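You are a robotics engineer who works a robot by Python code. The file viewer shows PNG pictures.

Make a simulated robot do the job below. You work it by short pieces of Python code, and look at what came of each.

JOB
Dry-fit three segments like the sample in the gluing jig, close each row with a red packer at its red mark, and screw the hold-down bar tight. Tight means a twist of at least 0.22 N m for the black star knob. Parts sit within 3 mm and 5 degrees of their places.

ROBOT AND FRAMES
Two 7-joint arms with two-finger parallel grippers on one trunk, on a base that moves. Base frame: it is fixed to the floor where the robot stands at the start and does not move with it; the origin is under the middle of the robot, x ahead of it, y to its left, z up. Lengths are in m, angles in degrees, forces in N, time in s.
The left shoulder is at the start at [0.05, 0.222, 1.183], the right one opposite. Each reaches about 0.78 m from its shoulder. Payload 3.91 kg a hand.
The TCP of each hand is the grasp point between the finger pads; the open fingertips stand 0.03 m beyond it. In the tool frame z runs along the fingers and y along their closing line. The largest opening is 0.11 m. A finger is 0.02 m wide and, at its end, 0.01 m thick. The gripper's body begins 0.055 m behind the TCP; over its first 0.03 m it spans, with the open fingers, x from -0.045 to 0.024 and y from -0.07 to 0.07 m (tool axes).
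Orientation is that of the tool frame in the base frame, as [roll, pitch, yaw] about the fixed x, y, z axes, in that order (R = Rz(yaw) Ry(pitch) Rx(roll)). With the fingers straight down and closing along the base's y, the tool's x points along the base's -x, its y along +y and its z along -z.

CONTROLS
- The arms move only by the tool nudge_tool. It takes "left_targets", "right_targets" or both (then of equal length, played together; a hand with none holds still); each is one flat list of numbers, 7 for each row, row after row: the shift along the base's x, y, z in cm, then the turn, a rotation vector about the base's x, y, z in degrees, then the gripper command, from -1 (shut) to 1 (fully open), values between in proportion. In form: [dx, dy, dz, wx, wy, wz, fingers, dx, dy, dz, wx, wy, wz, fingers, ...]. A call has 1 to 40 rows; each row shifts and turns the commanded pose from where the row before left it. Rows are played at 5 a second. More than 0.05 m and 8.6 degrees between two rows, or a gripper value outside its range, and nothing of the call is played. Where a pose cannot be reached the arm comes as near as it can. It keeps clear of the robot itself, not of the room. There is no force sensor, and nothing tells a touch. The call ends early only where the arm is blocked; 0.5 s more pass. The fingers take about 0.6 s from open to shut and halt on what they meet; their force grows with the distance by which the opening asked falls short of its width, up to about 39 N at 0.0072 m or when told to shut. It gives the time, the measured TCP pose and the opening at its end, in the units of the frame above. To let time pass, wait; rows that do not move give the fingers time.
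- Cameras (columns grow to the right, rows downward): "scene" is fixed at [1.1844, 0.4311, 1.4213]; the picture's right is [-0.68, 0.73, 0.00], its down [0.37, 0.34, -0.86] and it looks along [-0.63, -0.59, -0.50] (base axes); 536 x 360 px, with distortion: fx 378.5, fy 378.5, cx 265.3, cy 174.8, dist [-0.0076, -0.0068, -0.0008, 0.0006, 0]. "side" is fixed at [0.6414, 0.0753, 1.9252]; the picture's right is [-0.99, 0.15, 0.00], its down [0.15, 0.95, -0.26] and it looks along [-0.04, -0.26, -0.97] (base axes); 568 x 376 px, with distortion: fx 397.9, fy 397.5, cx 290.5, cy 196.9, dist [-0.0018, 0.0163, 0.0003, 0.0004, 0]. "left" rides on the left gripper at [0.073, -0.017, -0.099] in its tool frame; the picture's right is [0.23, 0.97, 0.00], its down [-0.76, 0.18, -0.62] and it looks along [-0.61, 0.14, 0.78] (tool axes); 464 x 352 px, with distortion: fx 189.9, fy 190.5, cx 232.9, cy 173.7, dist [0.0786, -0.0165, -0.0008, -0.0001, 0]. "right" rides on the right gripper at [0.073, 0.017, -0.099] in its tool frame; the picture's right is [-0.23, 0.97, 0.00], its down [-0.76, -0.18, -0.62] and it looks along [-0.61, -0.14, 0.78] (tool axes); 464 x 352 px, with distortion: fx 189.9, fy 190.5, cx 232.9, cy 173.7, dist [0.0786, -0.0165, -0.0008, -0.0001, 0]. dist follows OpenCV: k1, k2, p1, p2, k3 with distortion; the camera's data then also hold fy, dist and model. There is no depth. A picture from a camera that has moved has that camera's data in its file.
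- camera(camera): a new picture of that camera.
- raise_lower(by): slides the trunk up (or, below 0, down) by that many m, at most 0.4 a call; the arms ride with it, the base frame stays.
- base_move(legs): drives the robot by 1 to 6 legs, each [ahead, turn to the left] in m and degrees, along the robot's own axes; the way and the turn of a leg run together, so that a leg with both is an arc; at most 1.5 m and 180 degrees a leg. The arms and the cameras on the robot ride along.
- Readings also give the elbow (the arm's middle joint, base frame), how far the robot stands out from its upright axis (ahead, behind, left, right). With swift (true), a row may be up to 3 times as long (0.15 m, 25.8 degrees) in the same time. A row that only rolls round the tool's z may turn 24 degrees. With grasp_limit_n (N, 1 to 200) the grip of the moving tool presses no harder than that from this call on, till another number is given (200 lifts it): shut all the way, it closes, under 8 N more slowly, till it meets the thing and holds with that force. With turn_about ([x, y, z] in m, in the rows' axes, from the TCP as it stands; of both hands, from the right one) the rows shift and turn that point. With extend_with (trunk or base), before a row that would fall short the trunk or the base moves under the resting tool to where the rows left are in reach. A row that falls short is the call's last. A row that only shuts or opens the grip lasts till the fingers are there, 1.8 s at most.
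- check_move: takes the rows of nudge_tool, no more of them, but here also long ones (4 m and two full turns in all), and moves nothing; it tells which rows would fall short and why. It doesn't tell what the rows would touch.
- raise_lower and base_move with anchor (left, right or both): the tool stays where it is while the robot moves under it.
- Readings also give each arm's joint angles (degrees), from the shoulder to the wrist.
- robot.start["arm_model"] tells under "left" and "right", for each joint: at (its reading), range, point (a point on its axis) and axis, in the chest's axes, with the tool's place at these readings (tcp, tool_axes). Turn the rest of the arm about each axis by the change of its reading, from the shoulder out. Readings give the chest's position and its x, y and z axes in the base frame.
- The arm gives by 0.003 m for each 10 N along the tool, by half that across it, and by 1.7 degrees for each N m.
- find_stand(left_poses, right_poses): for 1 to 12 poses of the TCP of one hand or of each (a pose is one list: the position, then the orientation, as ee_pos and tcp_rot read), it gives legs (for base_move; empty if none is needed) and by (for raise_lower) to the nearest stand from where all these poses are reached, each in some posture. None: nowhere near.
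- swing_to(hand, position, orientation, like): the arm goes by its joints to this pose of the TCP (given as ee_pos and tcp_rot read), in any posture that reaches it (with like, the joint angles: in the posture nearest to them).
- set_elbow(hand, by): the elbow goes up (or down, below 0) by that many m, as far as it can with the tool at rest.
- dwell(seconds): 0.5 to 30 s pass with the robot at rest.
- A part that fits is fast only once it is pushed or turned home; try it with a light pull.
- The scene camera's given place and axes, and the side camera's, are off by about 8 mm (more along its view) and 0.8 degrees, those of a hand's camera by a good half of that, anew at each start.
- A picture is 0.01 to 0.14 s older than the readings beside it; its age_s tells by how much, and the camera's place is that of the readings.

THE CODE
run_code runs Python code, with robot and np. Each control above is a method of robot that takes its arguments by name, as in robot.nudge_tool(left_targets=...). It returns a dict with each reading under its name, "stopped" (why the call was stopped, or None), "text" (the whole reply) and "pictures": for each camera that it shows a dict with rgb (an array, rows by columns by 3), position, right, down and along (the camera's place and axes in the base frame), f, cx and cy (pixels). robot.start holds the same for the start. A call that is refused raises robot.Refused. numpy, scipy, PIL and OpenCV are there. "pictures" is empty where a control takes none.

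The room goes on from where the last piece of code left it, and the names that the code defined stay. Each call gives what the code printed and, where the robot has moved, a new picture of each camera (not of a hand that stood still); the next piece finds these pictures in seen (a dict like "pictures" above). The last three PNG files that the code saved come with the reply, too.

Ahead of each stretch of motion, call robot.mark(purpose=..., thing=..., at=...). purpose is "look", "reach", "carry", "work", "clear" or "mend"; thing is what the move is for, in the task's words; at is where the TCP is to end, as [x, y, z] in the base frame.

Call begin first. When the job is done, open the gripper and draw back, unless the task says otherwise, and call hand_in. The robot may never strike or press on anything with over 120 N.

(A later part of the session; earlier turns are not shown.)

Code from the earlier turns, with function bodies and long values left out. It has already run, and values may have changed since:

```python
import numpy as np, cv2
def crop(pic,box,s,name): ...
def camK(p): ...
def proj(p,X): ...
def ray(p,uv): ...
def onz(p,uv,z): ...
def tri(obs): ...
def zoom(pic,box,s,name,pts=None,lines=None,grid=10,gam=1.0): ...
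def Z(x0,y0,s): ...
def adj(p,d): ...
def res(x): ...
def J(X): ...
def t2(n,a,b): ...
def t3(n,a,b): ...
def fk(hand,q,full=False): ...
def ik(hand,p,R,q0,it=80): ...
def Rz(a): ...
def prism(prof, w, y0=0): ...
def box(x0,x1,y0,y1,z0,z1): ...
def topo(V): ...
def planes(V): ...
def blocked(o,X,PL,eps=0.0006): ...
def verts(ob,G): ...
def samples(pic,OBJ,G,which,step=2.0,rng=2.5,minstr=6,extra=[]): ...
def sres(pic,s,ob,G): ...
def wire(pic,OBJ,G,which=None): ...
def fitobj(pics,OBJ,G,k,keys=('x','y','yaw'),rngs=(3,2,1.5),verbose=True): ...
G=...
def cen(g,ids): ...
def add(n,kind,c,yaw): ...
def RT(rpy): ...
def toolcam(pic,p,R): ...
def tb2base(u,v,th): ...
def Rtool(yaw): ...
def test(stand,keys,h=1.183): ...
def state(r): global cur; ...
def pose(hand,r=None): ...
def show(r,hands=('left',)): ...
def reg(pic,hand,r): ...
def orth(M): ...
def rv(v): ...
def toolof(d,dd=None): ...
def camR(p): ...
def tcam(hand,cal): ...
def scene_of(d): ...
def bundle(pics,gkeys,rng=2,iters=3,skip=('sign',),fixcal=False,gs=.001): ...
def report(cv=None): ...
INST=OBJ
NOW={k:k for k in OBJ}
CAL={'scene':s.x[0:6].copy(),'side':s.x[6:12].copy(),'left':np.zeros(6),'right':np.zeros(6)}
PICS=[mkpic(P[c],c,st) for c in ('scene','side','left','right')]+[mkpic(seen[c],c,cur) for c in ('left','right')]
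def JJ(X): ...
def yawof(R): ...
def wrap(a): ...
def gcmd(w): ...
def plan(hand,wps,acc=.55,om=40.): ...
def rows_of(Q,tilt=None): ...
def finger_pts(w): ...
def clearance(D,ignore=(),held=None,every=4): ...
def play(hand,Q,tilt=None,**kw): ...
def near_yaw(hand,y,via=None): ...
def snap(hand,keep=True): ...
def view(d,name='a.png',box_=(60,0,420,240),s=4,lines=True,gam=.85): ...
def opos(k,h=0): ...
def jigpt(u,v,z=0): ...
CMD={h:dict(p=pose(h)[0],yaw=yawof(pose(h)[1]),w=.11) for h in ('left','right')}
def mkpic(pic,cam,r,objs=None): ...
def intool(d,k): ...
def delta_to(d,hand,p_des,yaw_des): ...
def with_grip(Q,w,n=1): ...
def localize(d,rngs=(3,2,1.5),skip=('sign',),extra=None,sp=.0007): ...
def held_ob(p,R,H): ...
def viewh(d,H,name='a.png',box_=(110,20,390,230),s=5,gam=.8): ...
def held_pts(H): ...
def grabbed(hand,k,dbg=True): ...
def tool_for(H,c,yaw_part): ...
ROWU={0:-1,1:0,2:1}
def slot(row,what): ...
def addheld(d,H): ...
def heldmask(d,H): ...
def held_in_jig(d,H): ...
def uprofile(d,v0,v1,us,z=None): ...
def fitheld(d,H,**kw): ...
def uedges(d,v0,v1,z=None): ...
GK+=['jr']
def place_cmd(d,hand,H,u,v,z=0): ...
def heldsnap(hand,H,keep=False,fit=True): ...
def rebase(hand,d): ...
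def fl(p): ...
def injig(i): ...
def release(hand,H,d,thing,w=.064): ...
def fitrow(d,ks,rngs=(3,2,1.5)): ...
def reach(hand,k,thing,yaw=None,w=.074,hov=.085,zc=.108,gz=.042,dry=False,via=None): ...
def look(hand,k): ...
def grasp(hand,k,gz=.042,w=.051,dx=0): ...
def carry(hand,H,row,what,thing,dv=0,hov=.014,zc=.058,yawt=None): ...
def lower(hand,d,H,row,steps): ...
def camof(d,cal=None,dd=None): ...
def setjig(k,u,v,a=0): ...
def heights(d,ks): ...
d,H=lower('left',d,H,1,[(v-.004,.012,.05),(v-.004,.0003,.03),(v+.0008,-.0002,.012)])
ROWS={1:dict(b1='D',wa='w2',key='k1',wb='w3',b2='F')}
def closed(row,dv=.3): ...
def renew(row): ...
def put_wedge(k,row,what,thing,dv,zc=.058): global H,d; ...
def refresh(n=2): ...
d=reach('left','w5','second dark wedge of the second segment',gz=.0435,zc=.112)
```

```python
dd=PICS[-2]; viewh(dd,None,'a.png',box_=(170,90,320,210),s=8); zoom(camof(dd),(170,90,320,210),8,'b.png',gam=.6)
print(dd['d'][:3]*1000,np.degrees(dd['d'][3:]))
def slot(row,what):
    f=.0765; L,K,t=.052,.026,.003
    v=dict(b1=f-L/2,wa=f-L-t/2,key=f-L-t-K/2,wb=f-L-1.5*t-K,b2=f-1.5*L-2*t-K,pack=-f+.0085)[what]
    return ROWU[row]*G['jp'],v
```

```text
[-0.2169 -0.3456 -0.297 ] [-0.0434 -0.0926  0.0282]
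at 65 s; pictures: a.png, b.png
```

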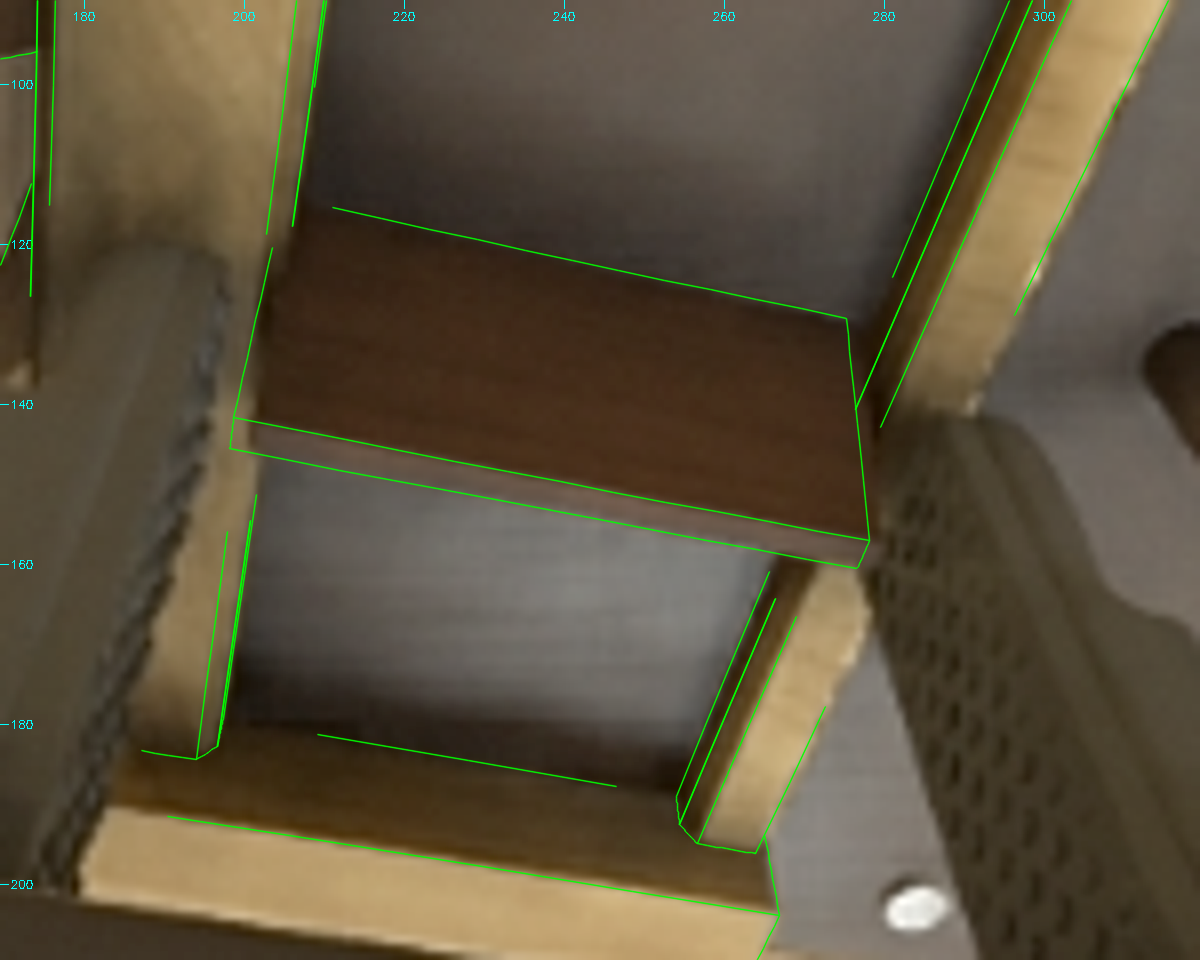

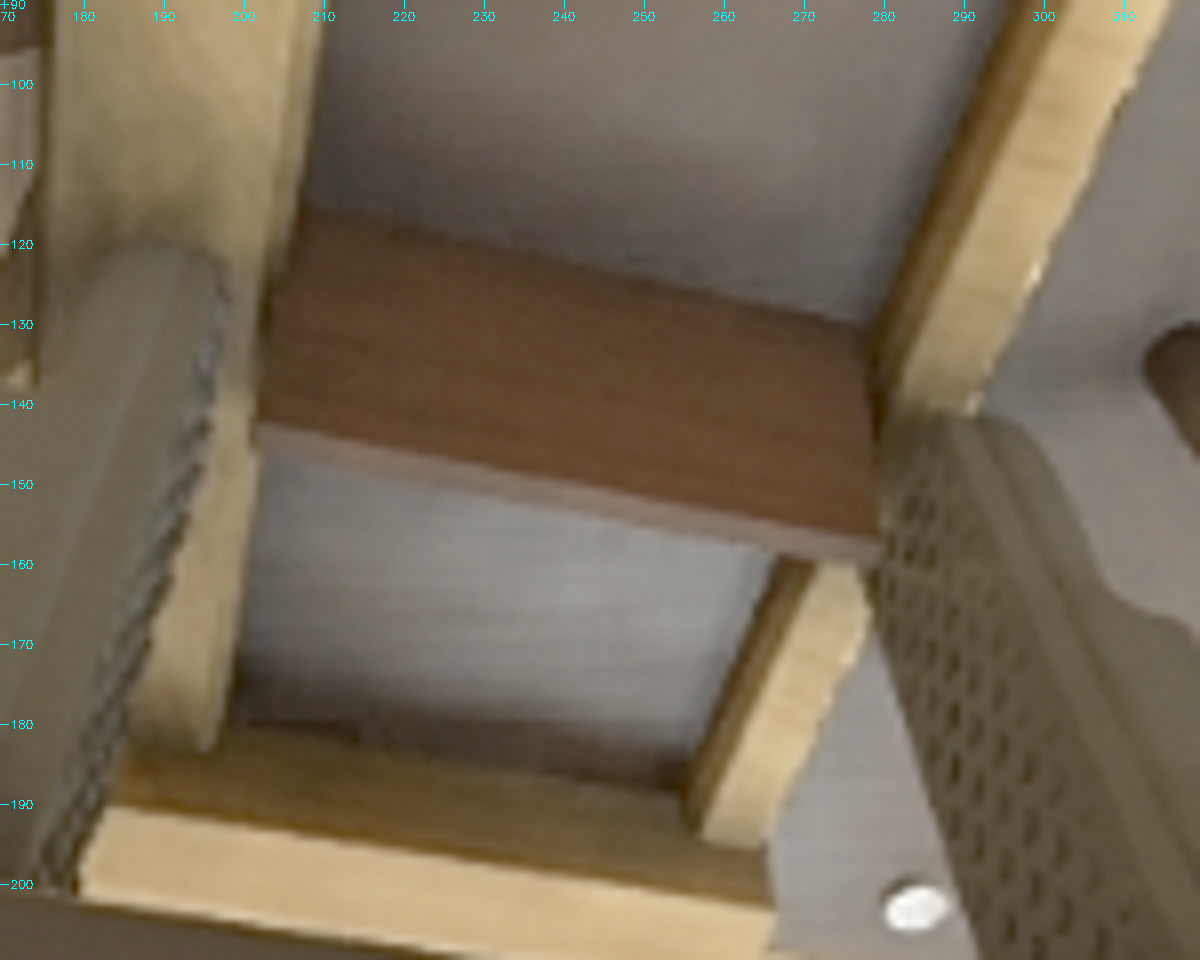

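```python
setjig('w1',-79.7,19.9)
_loc=localize
def localize(d,rngs=(3,2,1.5),skip=('sign',),extra=None,sp=.0007):
    q=JJ(d['tool'][0])
    if abs(q[0])<170 and abs(q[1])<90: skip=[i for i in scene_of(d) if i!='jig']
    return _loc(d,rngs,skip,extra,sp)
put_wedge('w5',0,'wb','second dark wedge of the second segment',-.004,zc=.072)
```

```text
clear {'w5': 9.1, 'table': 13.5, 'w4': 19.4, 'E': 40.8}
t=66.7 left rows=6 p=[0.6374 0.1565 0.8997] rpy=[-180.0, 0.0, -136.7] w=0.055 err mm=[ 0.4  2.2 -1.8] deg=[-0.   -0.   -0.04] q=[104.6, 124.8, -116.5, 121.2, -104.6, 82.1, -94.2]
loc (0.19, 149) [-0.2 -0.9  1.3]
before closing, in tool [-0.3  0.2 43. ]
held {'x': -0.29, 'y': 0.24, 'yaw': -0.13} n 80 rms 0.15
clear {'jig': 6.2, 'stud2': 8.7, 'w3': 13.2, 'table': 13.5}
t=70.8 left rows=19 p=[ 0.4937 -0.3956  0.9321] rpy=[180.0, 0.3, -111.0] w=0.055 err mm=[ 0.4  0.9 -1.1] deg=[ 0.28 -0.11  0.27] q=[92.4, 10.1, -105.2, 81.5, -85.3, 76.1, 2.5]
held {'x': -0.47, 'y': 0.42, 'z': 43.15, 'yaw': -0.19, 'pitch': -0.0} n 83 rms 0.16
loc (0.23, 254) [-0.7 -0.1 -0.2] in jig (array([-80. ,  -8.8,  12.7]), 0.04)
t=71.8 left rows=3 p=[ 0.492  -0.3956  0.9208] rpy=[180.0, 0.3, -111.0] w=0.055 err mm=[-1.4  1.1  1.4] deg=[ 0.28 -0.11  0.21] q=[91.7, 9.4, -107.0, 80.7, -85.5, 74.1, 2.4]
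held {'x': -0.48, 'y': 0.42, 'z': 43.26, 'yaw': -0.18, 'pitch': -0.16} n 76 rms 0.16
loc (0.22, 204) [ 0.5 -0.7 -0.6] in jig (array([-80.5,  -9.6,  -0.7]), 0.01)
at 72 s; pictures: scene, left, side, a.png
```

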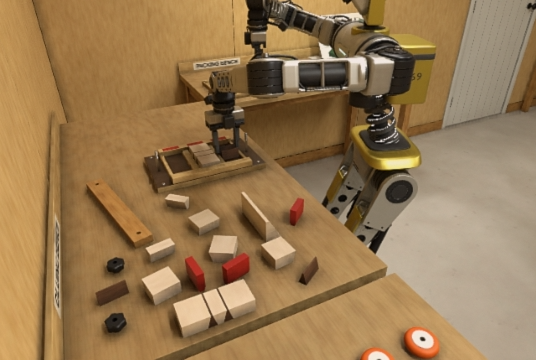

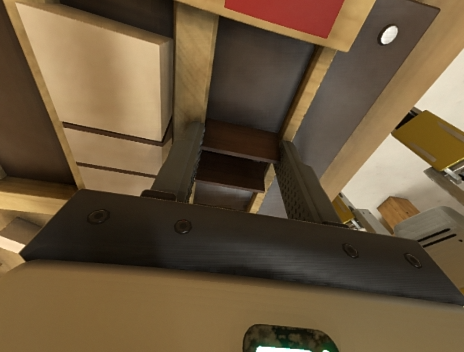

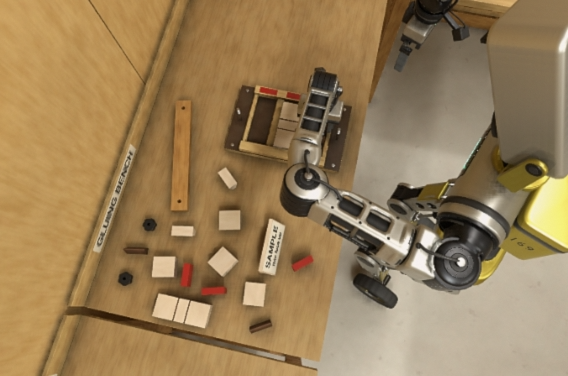

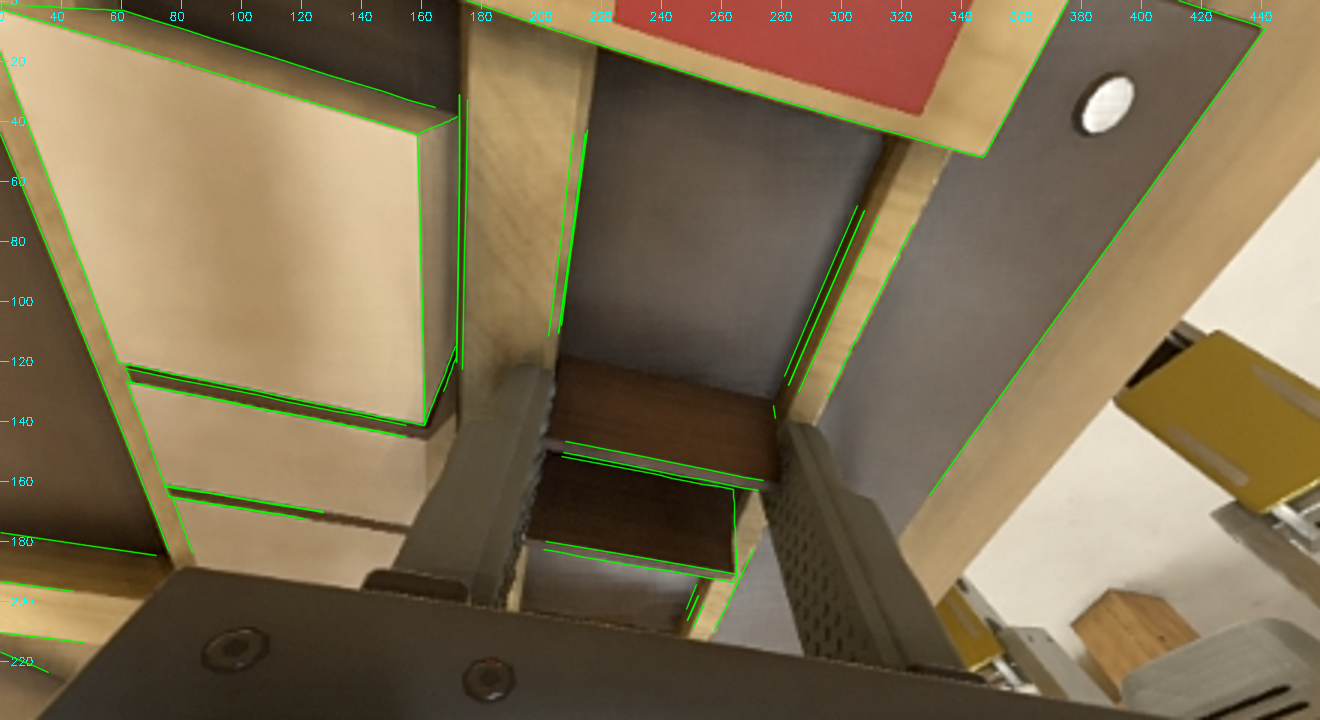

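```python
rebase('left',d); d=release('left',H,d,'second dark wedge of the second segment')
d=reach('left','k2','keystone of the second segment',gz=.048,zc=.112); viewh(d,None,box_=(20,0,460,240),s=3)
```

```text
t=72.4 left rows=1 p=[ 0.492  -0.3957  0.9212] rpy=[180.0, 0.3, -111.0] w=0.0641 err mm=[-0.9  0.6  2.5] deg=[ 0.28 -0.11  0.21] q=[91.7, 9.4, -106.9, 80.7, -85.5, 74.2, 2.4]
loc (0.26, 251)
   w5 ([-79.6, -10.6], 0.6)
clear {'stud2': 7.2, 'w3': 9.9, 'w5': 9.9, 'k1': 10.4}
t=75.3 left rows=12 p=[ 0.7603 -0.2875  0.9427] rpy=[-179.7, 0.3, -153.0] w=0.074 err mm=[-1.5  0.4 -0.3] deg=[-0.13 -0.4  -0.14] q=[90.1, 31.8, -102.1, 57.9, -83.7, 79.7, -84.4]
loc (0.2, 169) [-0.8  0.3 -1.2]
k2 shift mm -0.0 0.1 deg 0.1 n 103 rms 0.21
at 75 s; pictures: scene, left, side, a.png
```

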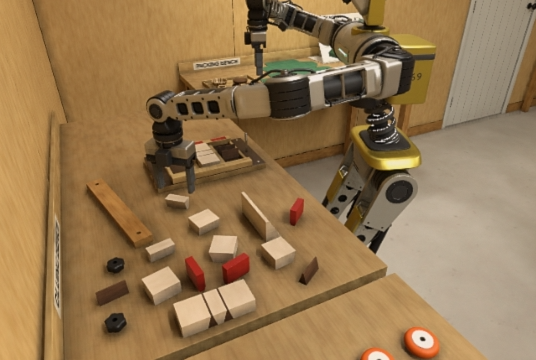

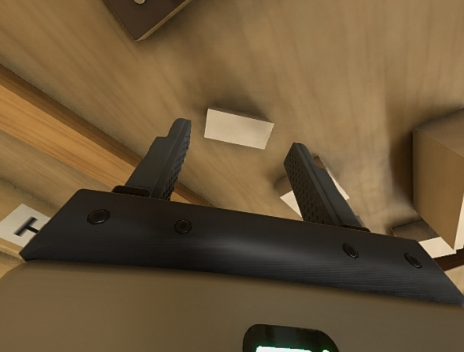

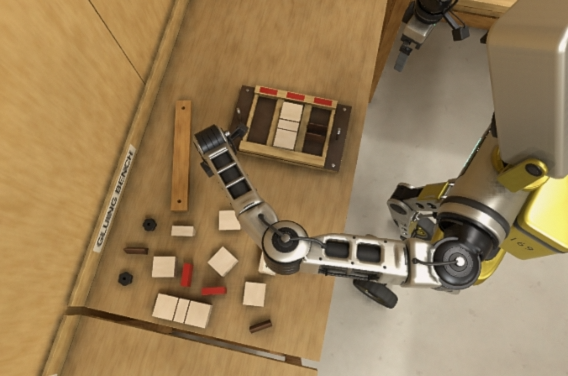

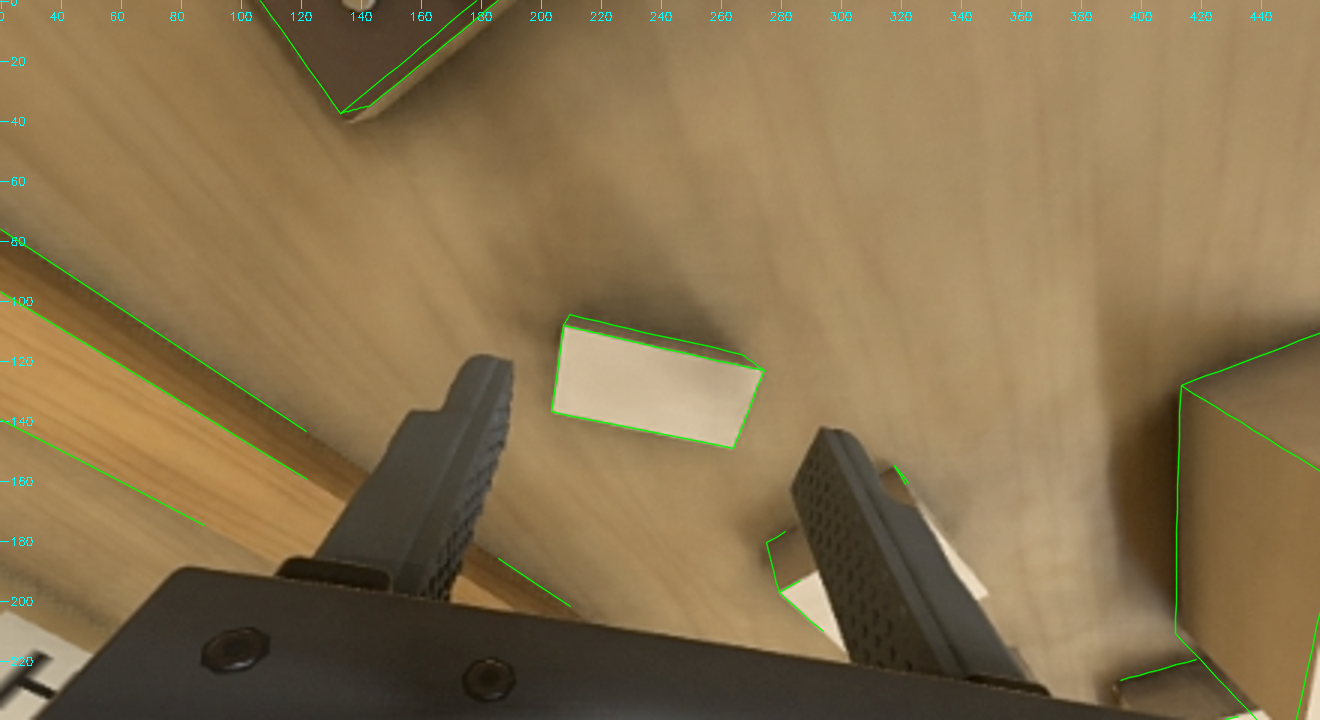

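```python
def put_key(k,row,thing,zc=.066):
    global d,H
    R_=ROWS[row]; v=(injig(NOW[R_['wa']])[0][1]+injig(NOW[R_['wb']])[0][1])/2000; u,v0=slot(row,'key')
    d,H=grasp('left',k,gz=.048)
    d,H=carry('left',H,row,'key',thing,dv=v-v0,hov=.033,zc=zc); viewh(d,H,'b.png',box_=(110,40,390,230),s=4)
    fitrow(d,[R_['wb']],rngs=(2,1.5)); v=(injig(NOW[R_['wa']])[0][1]+injig(NOW[R_['wb']])[0][1])/2000
    q,a=held_in_jig(d,H); assert abs(q[0]-u*1000)<4 and abs(q[1]-v*1000)<4 and abs(a)<2
    d,H=lower('left',d,H,row,[(v,.020,.06),(v,.008,.04),(v,-.0003,.025)]); viewh(d,H,box_=(110,40,390,230),s=4)
put_key('k2',0,'keystone of the second segment')
```

```text
clear {'k2': 9.1, 'table': 18.0, 'C': 42.8, 'jig': 44.1}
t=77.3 left rows=6 p=[ 0.7638 -0.2873  0.908 ] rpy=[-179.8, 0.3, -153.0] w=0.0552 err mm=[2.  0.5 2. ] deg=[-0.04 -0.36 -0.24] q=[86.2, 30.2, -102.4, 54.0, -84.5, 76.4, -86.3]
loc (0.12, 69) [-0.1  0.6 -0.4]
before closing, in tool [ 2.5  0.5 49.1]
held {'x': 1.55, 'y': 0.34, 'yaw': 179.86} n 79 rms 0.21
clear {'w5': 9.2, 'w1': 9.4, 'table': 11.9, 'stud2': 13.8}
t=79.8 left rows=11 p=[ 0.5019 -0.3825  0.9612] rpy=[-180.0, 0.2, -111.3] w=0.0552 err mm=[ 2.5 -1.3  2.9] deg=[ 0.19 -0.07 -0.04] q=[96.4, 13.4, -104.8, 85.5, -82.6, 77.5, 2.2]
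held {'x': 1.51, 'y': 0.33, 'z': 49.27, 'yaw': 179.68, 'pitch': -0.25} n 86 rms 0.12
loc (0.24, 332) [ 0.1  0.1 -0.6] in jig (array([-76.3,   4.2,  34.5]), -0.28)
   w5 ([-79.9, -10.4], 0.5)
t=81.4 left rows=5 p=[ 0.5009 -0.3788  0.9267] rpy=[180.0, 0.2, -111.0] w=0.0552 err mm=[1.5 2.3 1.5] deg=[ 0.19 -0.07  0.09] q=[93.2, 13.2, -106.8, 85.5, -85.5, 74.4, 3.5]
held {'x': 1.55, 'y': 0.36, 'z': 49.35, 'yaw': 179.72, 'pitch': -0.3} n 61 rms 0.11
loc (0.26, 212) [ 0.1 -0.2 -0.1] in jig (array([-79.6,   6.7,   0.6]), 0.19)
at 81 s; pictures: scene, left, side, b.png, a.png
```

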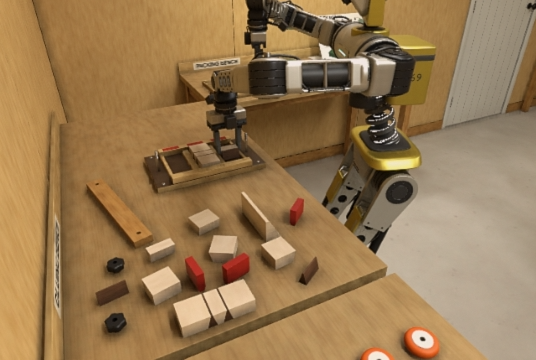

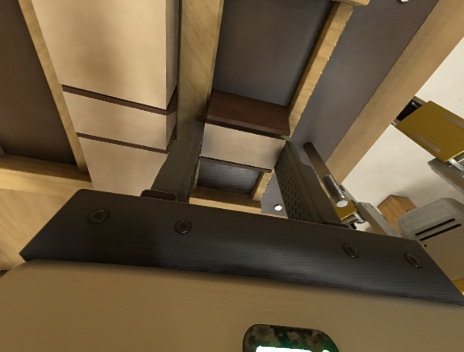

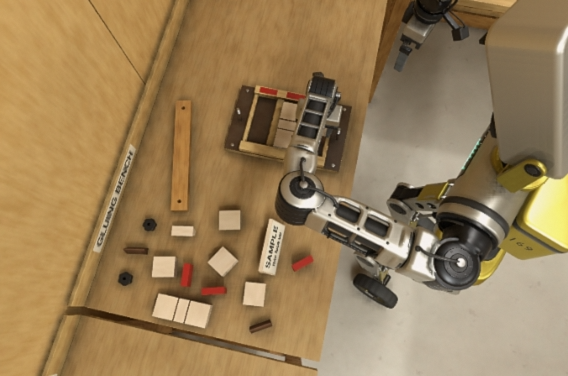

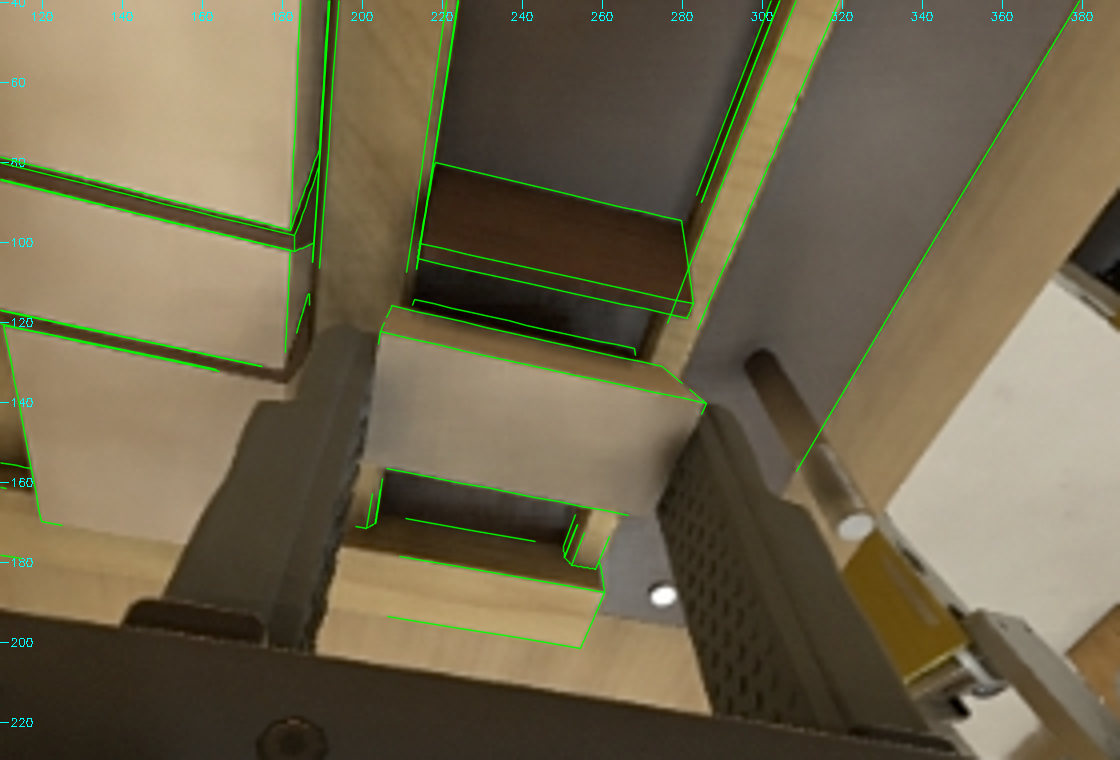

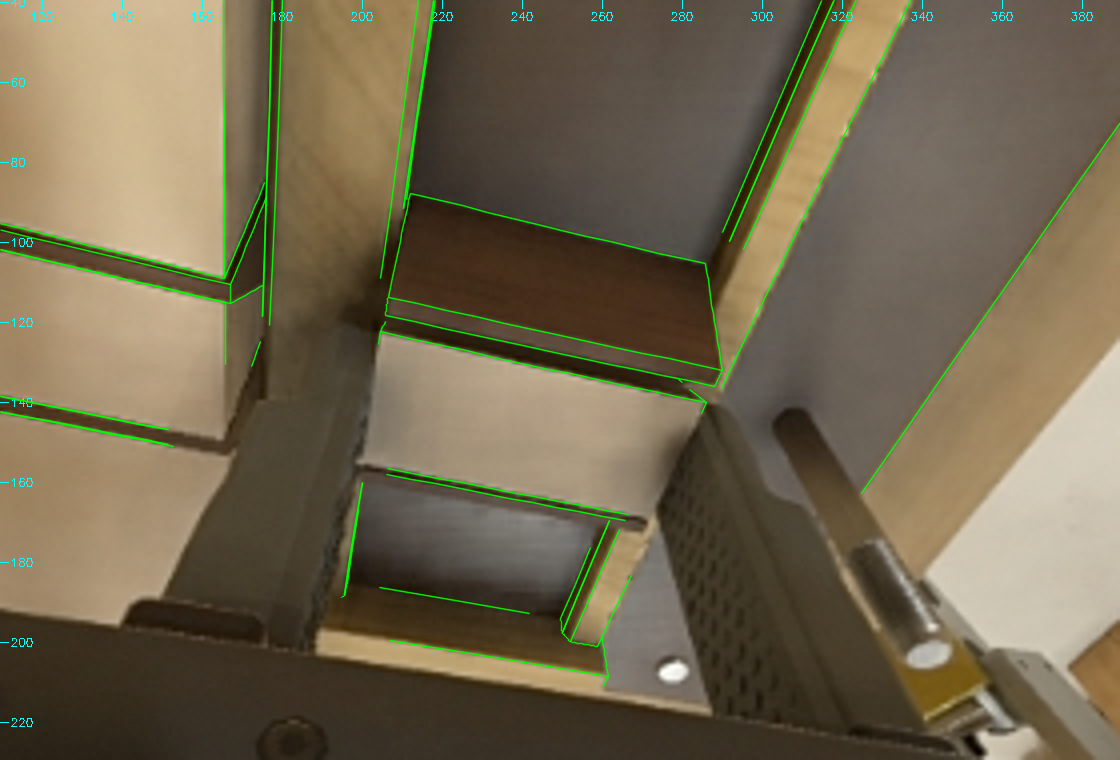

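```python
RAW={h:np.r_[CMD[h]['p'],CMD[h]['yaw']] for h in CMD}; ERR=[]
_play=play
def play(hand,Q,tilt=None,**kw):
    RAW[hand]=RAW[hand]+(Q[-1,:4]-Q[0,:4]); return _play(hand,Q,tilt,**kw)
_rebase=rebase
def rebase(hand,d):
    p,R=toolof(d); e=np.r_[(p-RAW[hand][:3])*1000,wrap(yawof(R)-RAW[hand][3])]; ERR.append((hand,cur['t'],p,e)); _rebase(hand,d)
INST['w1**']=dict(INST['w1*']); NOW['w1']='w1**'; setjig('w1',-79.7,21.2)
rebase('left',d); d=release('left',H,d,'keystone of the second segment'); rebase('left',d)
d=reach('left','B','first end block of the second segment',gz=.046,zc=.112); viewh(d,None,box_=(20,0,460,240),s=3)
```

```text
t=82.0 left rows=1 p=[ 0.5012 -0.3791  0.9268] rpy=[-180.0, 0.1, -110.8] w=0.0639 err mm=[0.9 0.4 0.7] deg=[ 0.09 -0.04  0.13] q=[93.2, 13.2, -106.8, 85.5, -85.5, 74.3, 3.5]
loc (0.32, 223)
   k2 ([-79.3, 6.3], 0.3)
clear {'stud2': 10.2, 'w2': 17.2, 'w3': 17.2, 'k1': 17.2}
t=85.4 left rows=15 p=[ 0.8004 -0.0635  0.9407] rpy=[-179.8, 0.1, -51.1] w=0.0731 err mm=[-0.1  1.5 -2.3] deg=[ 0.2  -0.09  0.  ] q=[99.8, 68.2, -113.0, 82.1, -84.6, 77.0, 4.6]
loc (0.34, 680) [-0.3  0.2  0. ]
B shift mm 0.1 0.2 deg -0.06 n 130 rms 0.22
at 85 s; pictures: scene, left, side, a.png
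```

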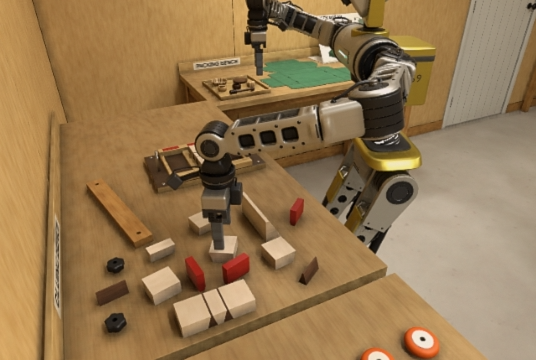

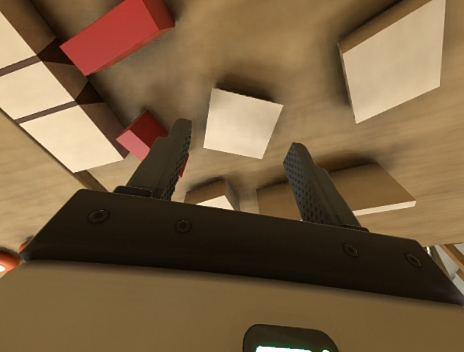

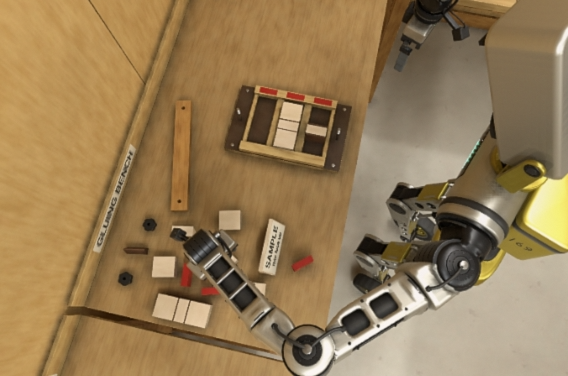

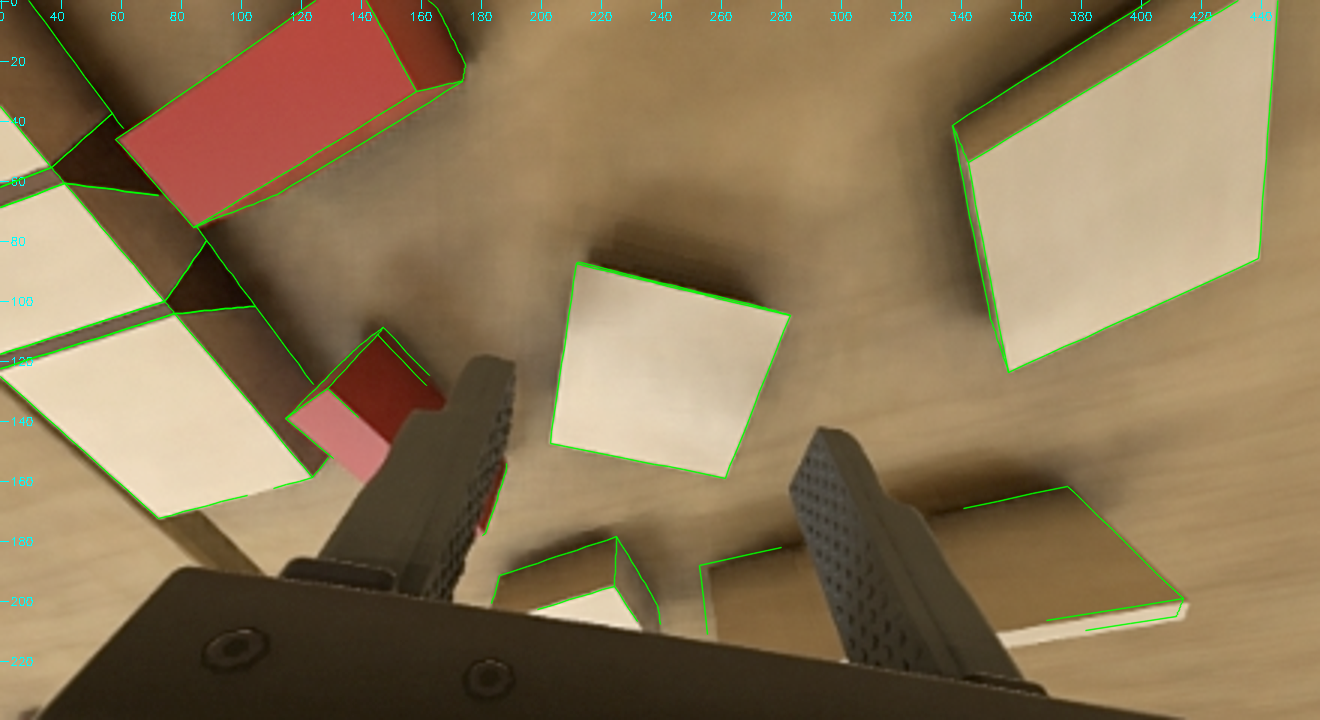

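```python
def put_b1(k,row,thing,zc=.074):
    global d,H
    d,H=grasp('left',k,gz=.046); rebase('left',d); assert abs(wrap(H['yaw']))<5
    d,H=carry('left',H,row,'b1',thing,dv=-.003,hov=.026,zc=zc); viewh(d,H,'b.png',box_=(110,40,390,230),s=4)
    u,v=slot(row,'b1'); q,a=held_in_jig(d,H); assert abs(q[0]-u*1000)<5 and abs(q[1]-v*1000+3)<5 and abs(a)<2
    d,H=lower('left',d,H,row,[(v-.003,.021,.04),(v-.003,.013,.04),(v-.0008,.003,.03),(v-.0006,-.0004,.02)]); viewh(d,H,box_=(110,40,390,230),s=4)
put_b1('B',0,'first end block of the second segment')
```

```text
clear {'B': 9.2, 'table': 16.0, 'p2': 21.8, 'C': 28.4}
t=87.2 left rows=6 p=[ 0.7996 -0.0632  0.9053] rpy=[-179.8, 0.2, -51.1] w=0.0551 err mm=[-1.   1.6  1.3] deg=[ 0.28 -0.03  0.07] q=[95.0, 66.9, -113.6, 80.6, -85.0, 71.8, 4.5]
loc (0.26, 465) [-0.2 -0.  -0.3]
before closing, in tool [ 0.8 -0.1 47. ]
held {'x': 0.83, 'y': 0.25, 'yaw': -0.07} n 102 rms 0.19
clear {'w1': 5.7, 'k2': 6.2, 'jig': 8.6, 'table': 13.0}
t=90.7 left rows=15 p=[ 0.516  -0.3433  0.9498] rpy=[-180.0, 0.1, -111.4] w=0.0551 err mm=[ 1.3 -1.4  0.6] deg=[ 0.09 -0.04 -0.07] q=[96.8, 21.2, -106.7, 94.9, -84.7, 75.4, 3.9]
held {'x': 1.06, 'y': 0.2, 'z': 46.7, 'yaw': -0.1, 'pitch': -0.15} n 95 rms 0.16
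loc (0.36, 176) [ 0.4 -0.  -0.3] in jig (array([-78.8,  46.5,  27. ]), -0.19)
t=92.0 left rows=5 p=[ 0.5152 -0.3384  0.9228] rpy=[-179.8, 0.0, -111.2] w=0.0551 err mm=[-0.4  1.   0.3] deg=[-0.07 -0.19  0.1 ] q=[94.1, 21.3, -108.4, 95.2, -87.7, 72.9, 4.7]
held {'x': 1.85, 'y': 0.21, 'z': 46.11, 'yaw': -0.15, 'pitch': -1.09} n 75 rms 0.25
loc (0.33, 128) [ 0.5  0.6 -0.1] in jig (array([-80. ,  49.7,   0.5]), -0.17)
at 92 s; pictures: scene, left, side, b.png, a.png
```

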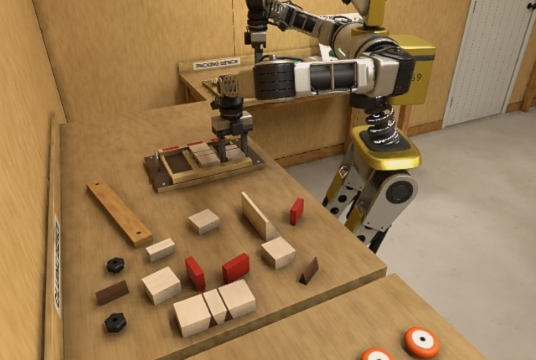

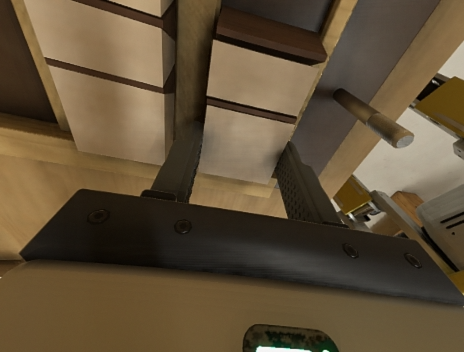

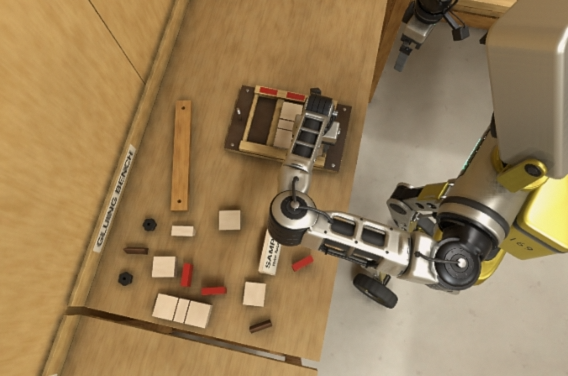

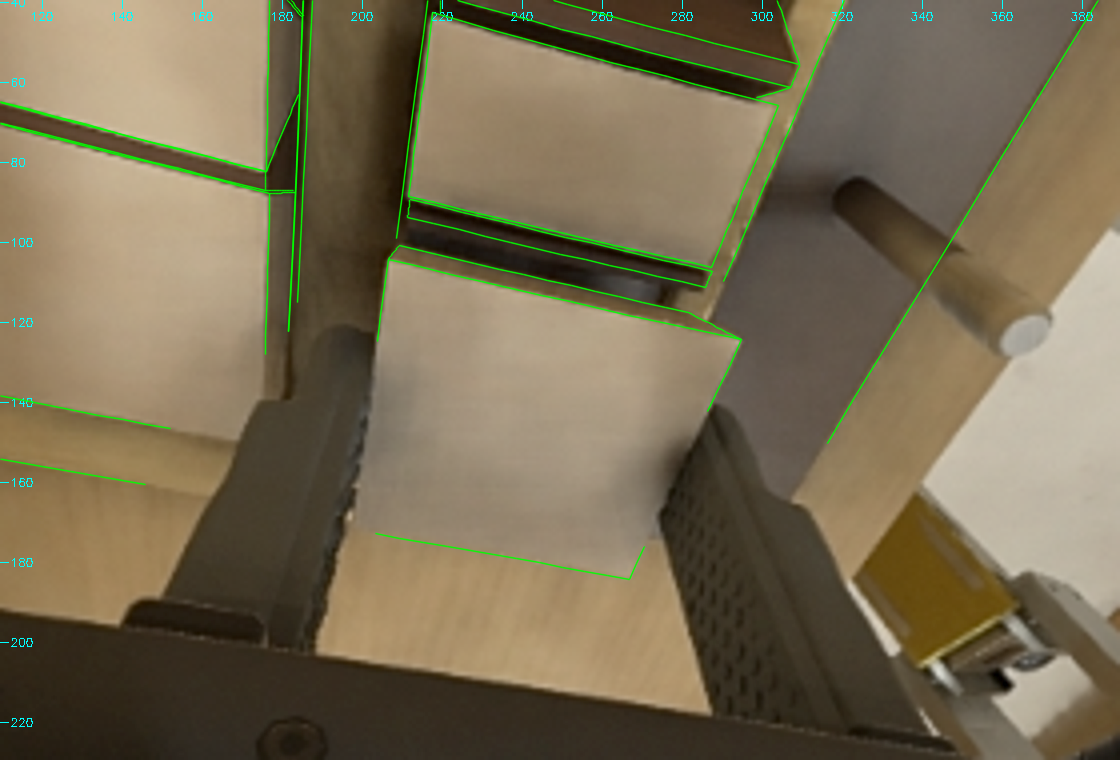

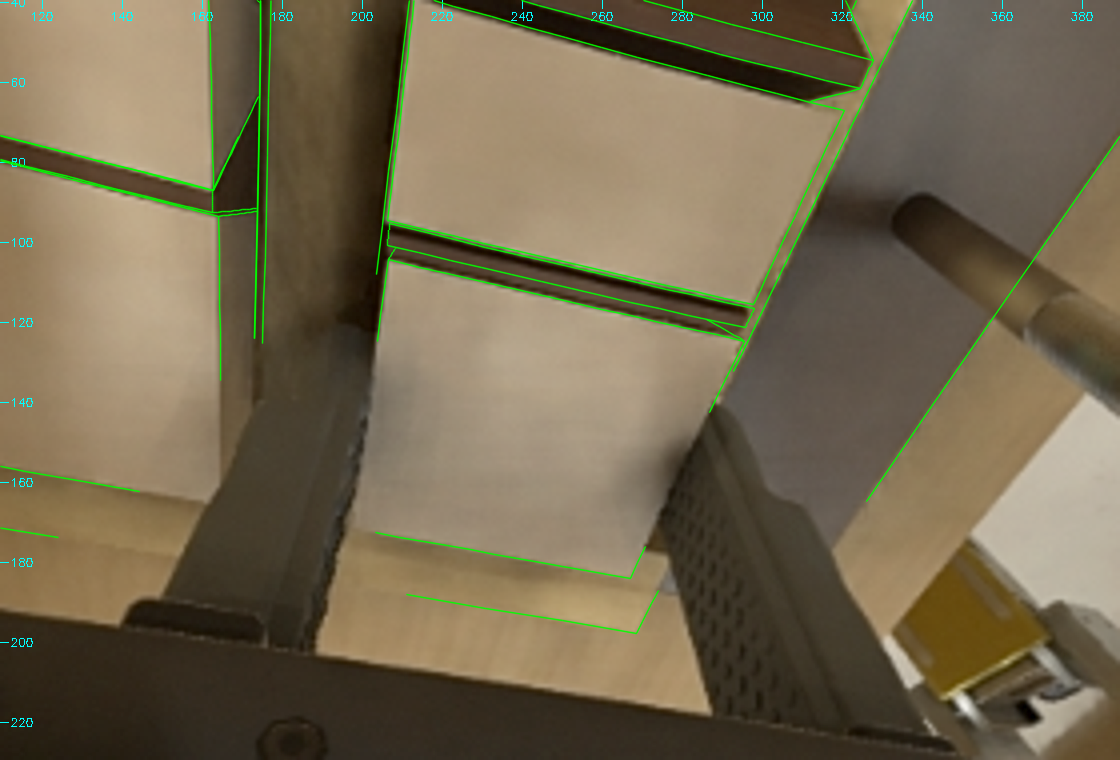

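```python
setjig('w1',-79.7,22.6)
rebase('left',d); d=release('left',H,d,'first end block of the second segment'); rebase('left',d); heights(d,['B','k2'])
d=reach('left','E','second end block of the second segment',gz=.046,zc=.114); viewh(d,None,box_=(20,0,460,240),s=3)
for e in ERR: print(e[1],np.round(e[2],3),np.round(e[3],1))
```

```text
t=92.6 left rows=1 p=[ 0.5154 -0.3367  0.9211] rpy=[-179.8, 0.1, -111.2] w=0.0639 err mm=[-0.2  2.1 -1.7] deg=[ 0.02 -0.22  0.21] q=[94.1, 21.2, -108.6, 95.1, -87.9, 72.8, 4.8]
loc (0.35, 142)
   B ([-80.2, 50.2], 0.1)
  dz B -0.4
  dz k2 -0.2
clear {'sign': 5.4, 'D': 12.7, 'B': 12.7, 'k1': 16.0}
t=96.5 left rows=17 p=[0.729  0.0309 0.9434] rpy=[-179.9, 0.4, -14.7] w=0.0742 err mm=[-0.4  0.9  0.4] deg=[0.2  0.36 0.06] q=[100.7, 92.1, -109.8, 105.8, -92.7, 81.5, 42.3]
loc (0.19, 195) [-1.  -0.1 -0. ]
E shift mm 0.0 0.0 deg -0.02 n 135 rms 0.12
81.4 [ 0.5   -0.38   0.926] [0.9 1.6 0.9 0.2]
82.0 [ 0.501 -0.38   0.926] [1.1 1.1 1.2 0.2]
85.4 [ 0.8   -0.065  0.941] [ 1.   1.6 -0.7  0.2]
87.2 [ 0.8   -0.064  0.905] [0.3 2.  0.3 0.2]
90.7 [ 0.515 -0.343  0.95 ] [0.9 0.9 0.9 0.1]
92.0 [ 0.516 -0.339  0.923] [ 0.9  1.6  1.2 -0.1]
92.6 [ 0.515 -0.339  0.922] [ 0.5  1.5  0.  -0. ]
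96.5 [0.729 0.03  0.943] [0.4 1.3 0.5 0. ]
at 97 s; pictures: scene, left, side, a.png
```

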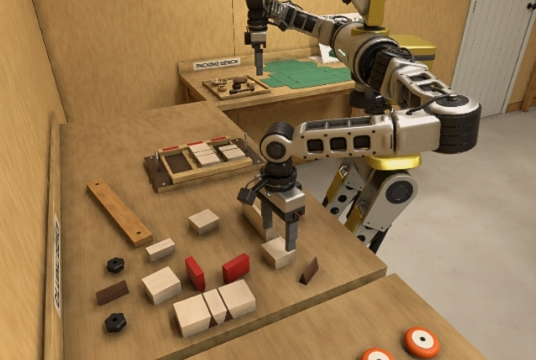

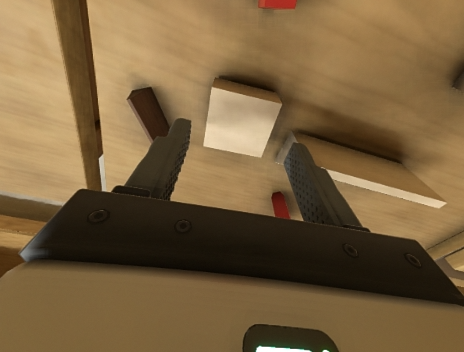

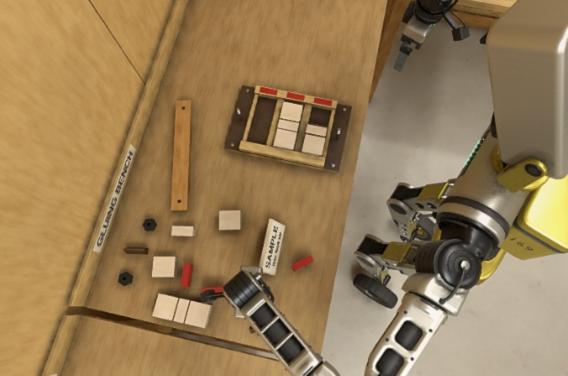

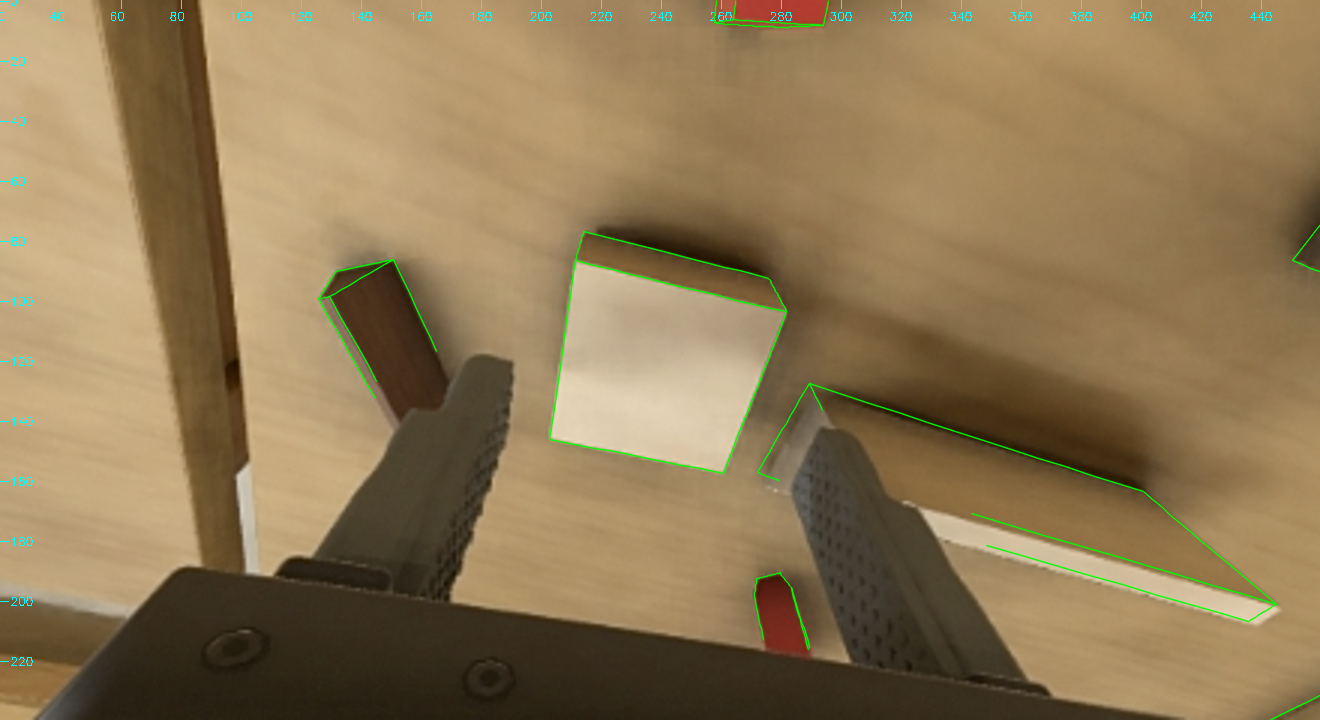

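```python
def grasp(hand,k,gz=.042,w=.051,dx=0,wd=None):
    c=CMD[hand]; y=c['yaw']+wrap(2*(INST[NOW[k]]['yaw']-c['yaw']))/2; pc=opos(k,gz)+Rtool(y)@[dx,0,0]
    Q,Dn=plan(hand,[dict(p=pc+[0,0,.025],yaw=y,r=.01,v=.12 if wd is None else .05,w=wd or c['w']),dict(p=pc,v=.08)]); cl=clearance(Dn); print('clear',cl)
    if min(cl.values())<2.5: raise RuntimeError('not played')
    play(hand,with_grip(np.vstack([Q,Q[-1]]),w)); return grabbed(hand,k)
d,H=grasp('left','E',gz=.046,dx=.004,wd=.067); rebase('left',d); assert abs(wrap(H['yaw']-180))<5
def carry(hand,H,row,what,thing,dv=0,hov=.014,zc=.058,yawt=None,up=.012,r0=.03):
    u,v=slot(row,what); yt0=INST['jig']['yaw']-90 if yawt is None else yawt
    pt,yt=tool_for(H,jigpt(u,v+dv,G['jh']),yt0+(0 if abs(wrap(H['yaw']))<90 else 180)); yt=near_yaw(hand,yt)
    c=CMD[hand]; p0=c['p']; z=G['zt']+H['z']+zc
    Q,Dn=plan(hand,[dict(p=p0+[0,0,up],v=.1),dict(p=[p0[0],p0[1],z],r=r0,v=.16),dict(p=[pt[0],pt[1],max(z,pt[2]+hov+.012)],yaw=yt,r=.025),dict(p=pt+[0,0,hov],v=.12)])
    cl=clearance(Dn[Dn[:,2]>p0[2]+.012],held=(held_pts(H),.056),every=2); print('clear',cl)
    chk=robot.check_move(**{hand+'_targets':fl(rows_of(Q).ravel())})['text']
    if min(cl.values())<4 or 'every row is in reach' not in chk: print(chk); raise RuntimeError('not played')
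    robot.mark(purpose='carry',thing=thing,at=fl(pt)); play(hand,Q)
    d,H=heldsnap(hand,H,keep=True); rebase(hand,d); return d,H
d,H=carry('left',H,0,'b2','second end block of the second segment',dv=-.006,hov=.024,zc=.088,up=.04,r0=.025); viewh(d,H,box_=(110,20,390,230),s=5)
```

```text
clear {'sign': 3.5, 'E': 5.7, 'table': 16.0, 'w4': 31.4}
t=98.3 left rows=6 p=[0.7339 0.0302 0.9032] rpy=[179.9, -0.1, -14.7] w=0.0553 err mm=[ 0.6  1.2 -0.8] deg=[-0.12 -0.07  0.07] q=[95.8, 89.7, -112.8, 102.8, -93.8, 73.4, 42.0]
loc (0.23, 90) [-0.7  0.1  0.2]
before closing, in tool [-5.   0.3 46.1]
held {'x': -4.9, 'y': 0.17, 'yaw': 179.97} n 109 rms 0.17
clear {'w5': 7.7, 'sign': 9.5, 'k2': 9.8, 'jig': 11.3}
t=102.5 left rows=19 p=[ 0.4796 -0.429   0.9449] rpy=[179.7, 0.2, -111.2] w=0.0553 err mm=[-1.2 -0.8 -1.4] deg=[0.3  0.21 0.18] q=[89.8, 3.7, -99.8, 72.5, -87.0, 80.7, 0.5]
held {'x': -4.83, 'y': 0.21, 'z': 46.07, 'yaw': 180.04, 'pitch': 0.05} n 106 rms 0.24
loc (0.28, 309) [-0.3  0.7  0.2] in jig (array([-81.1, -40.9,  22.9]), 0.31)
at 103 s; pictures: scene, left, side, a.png
```

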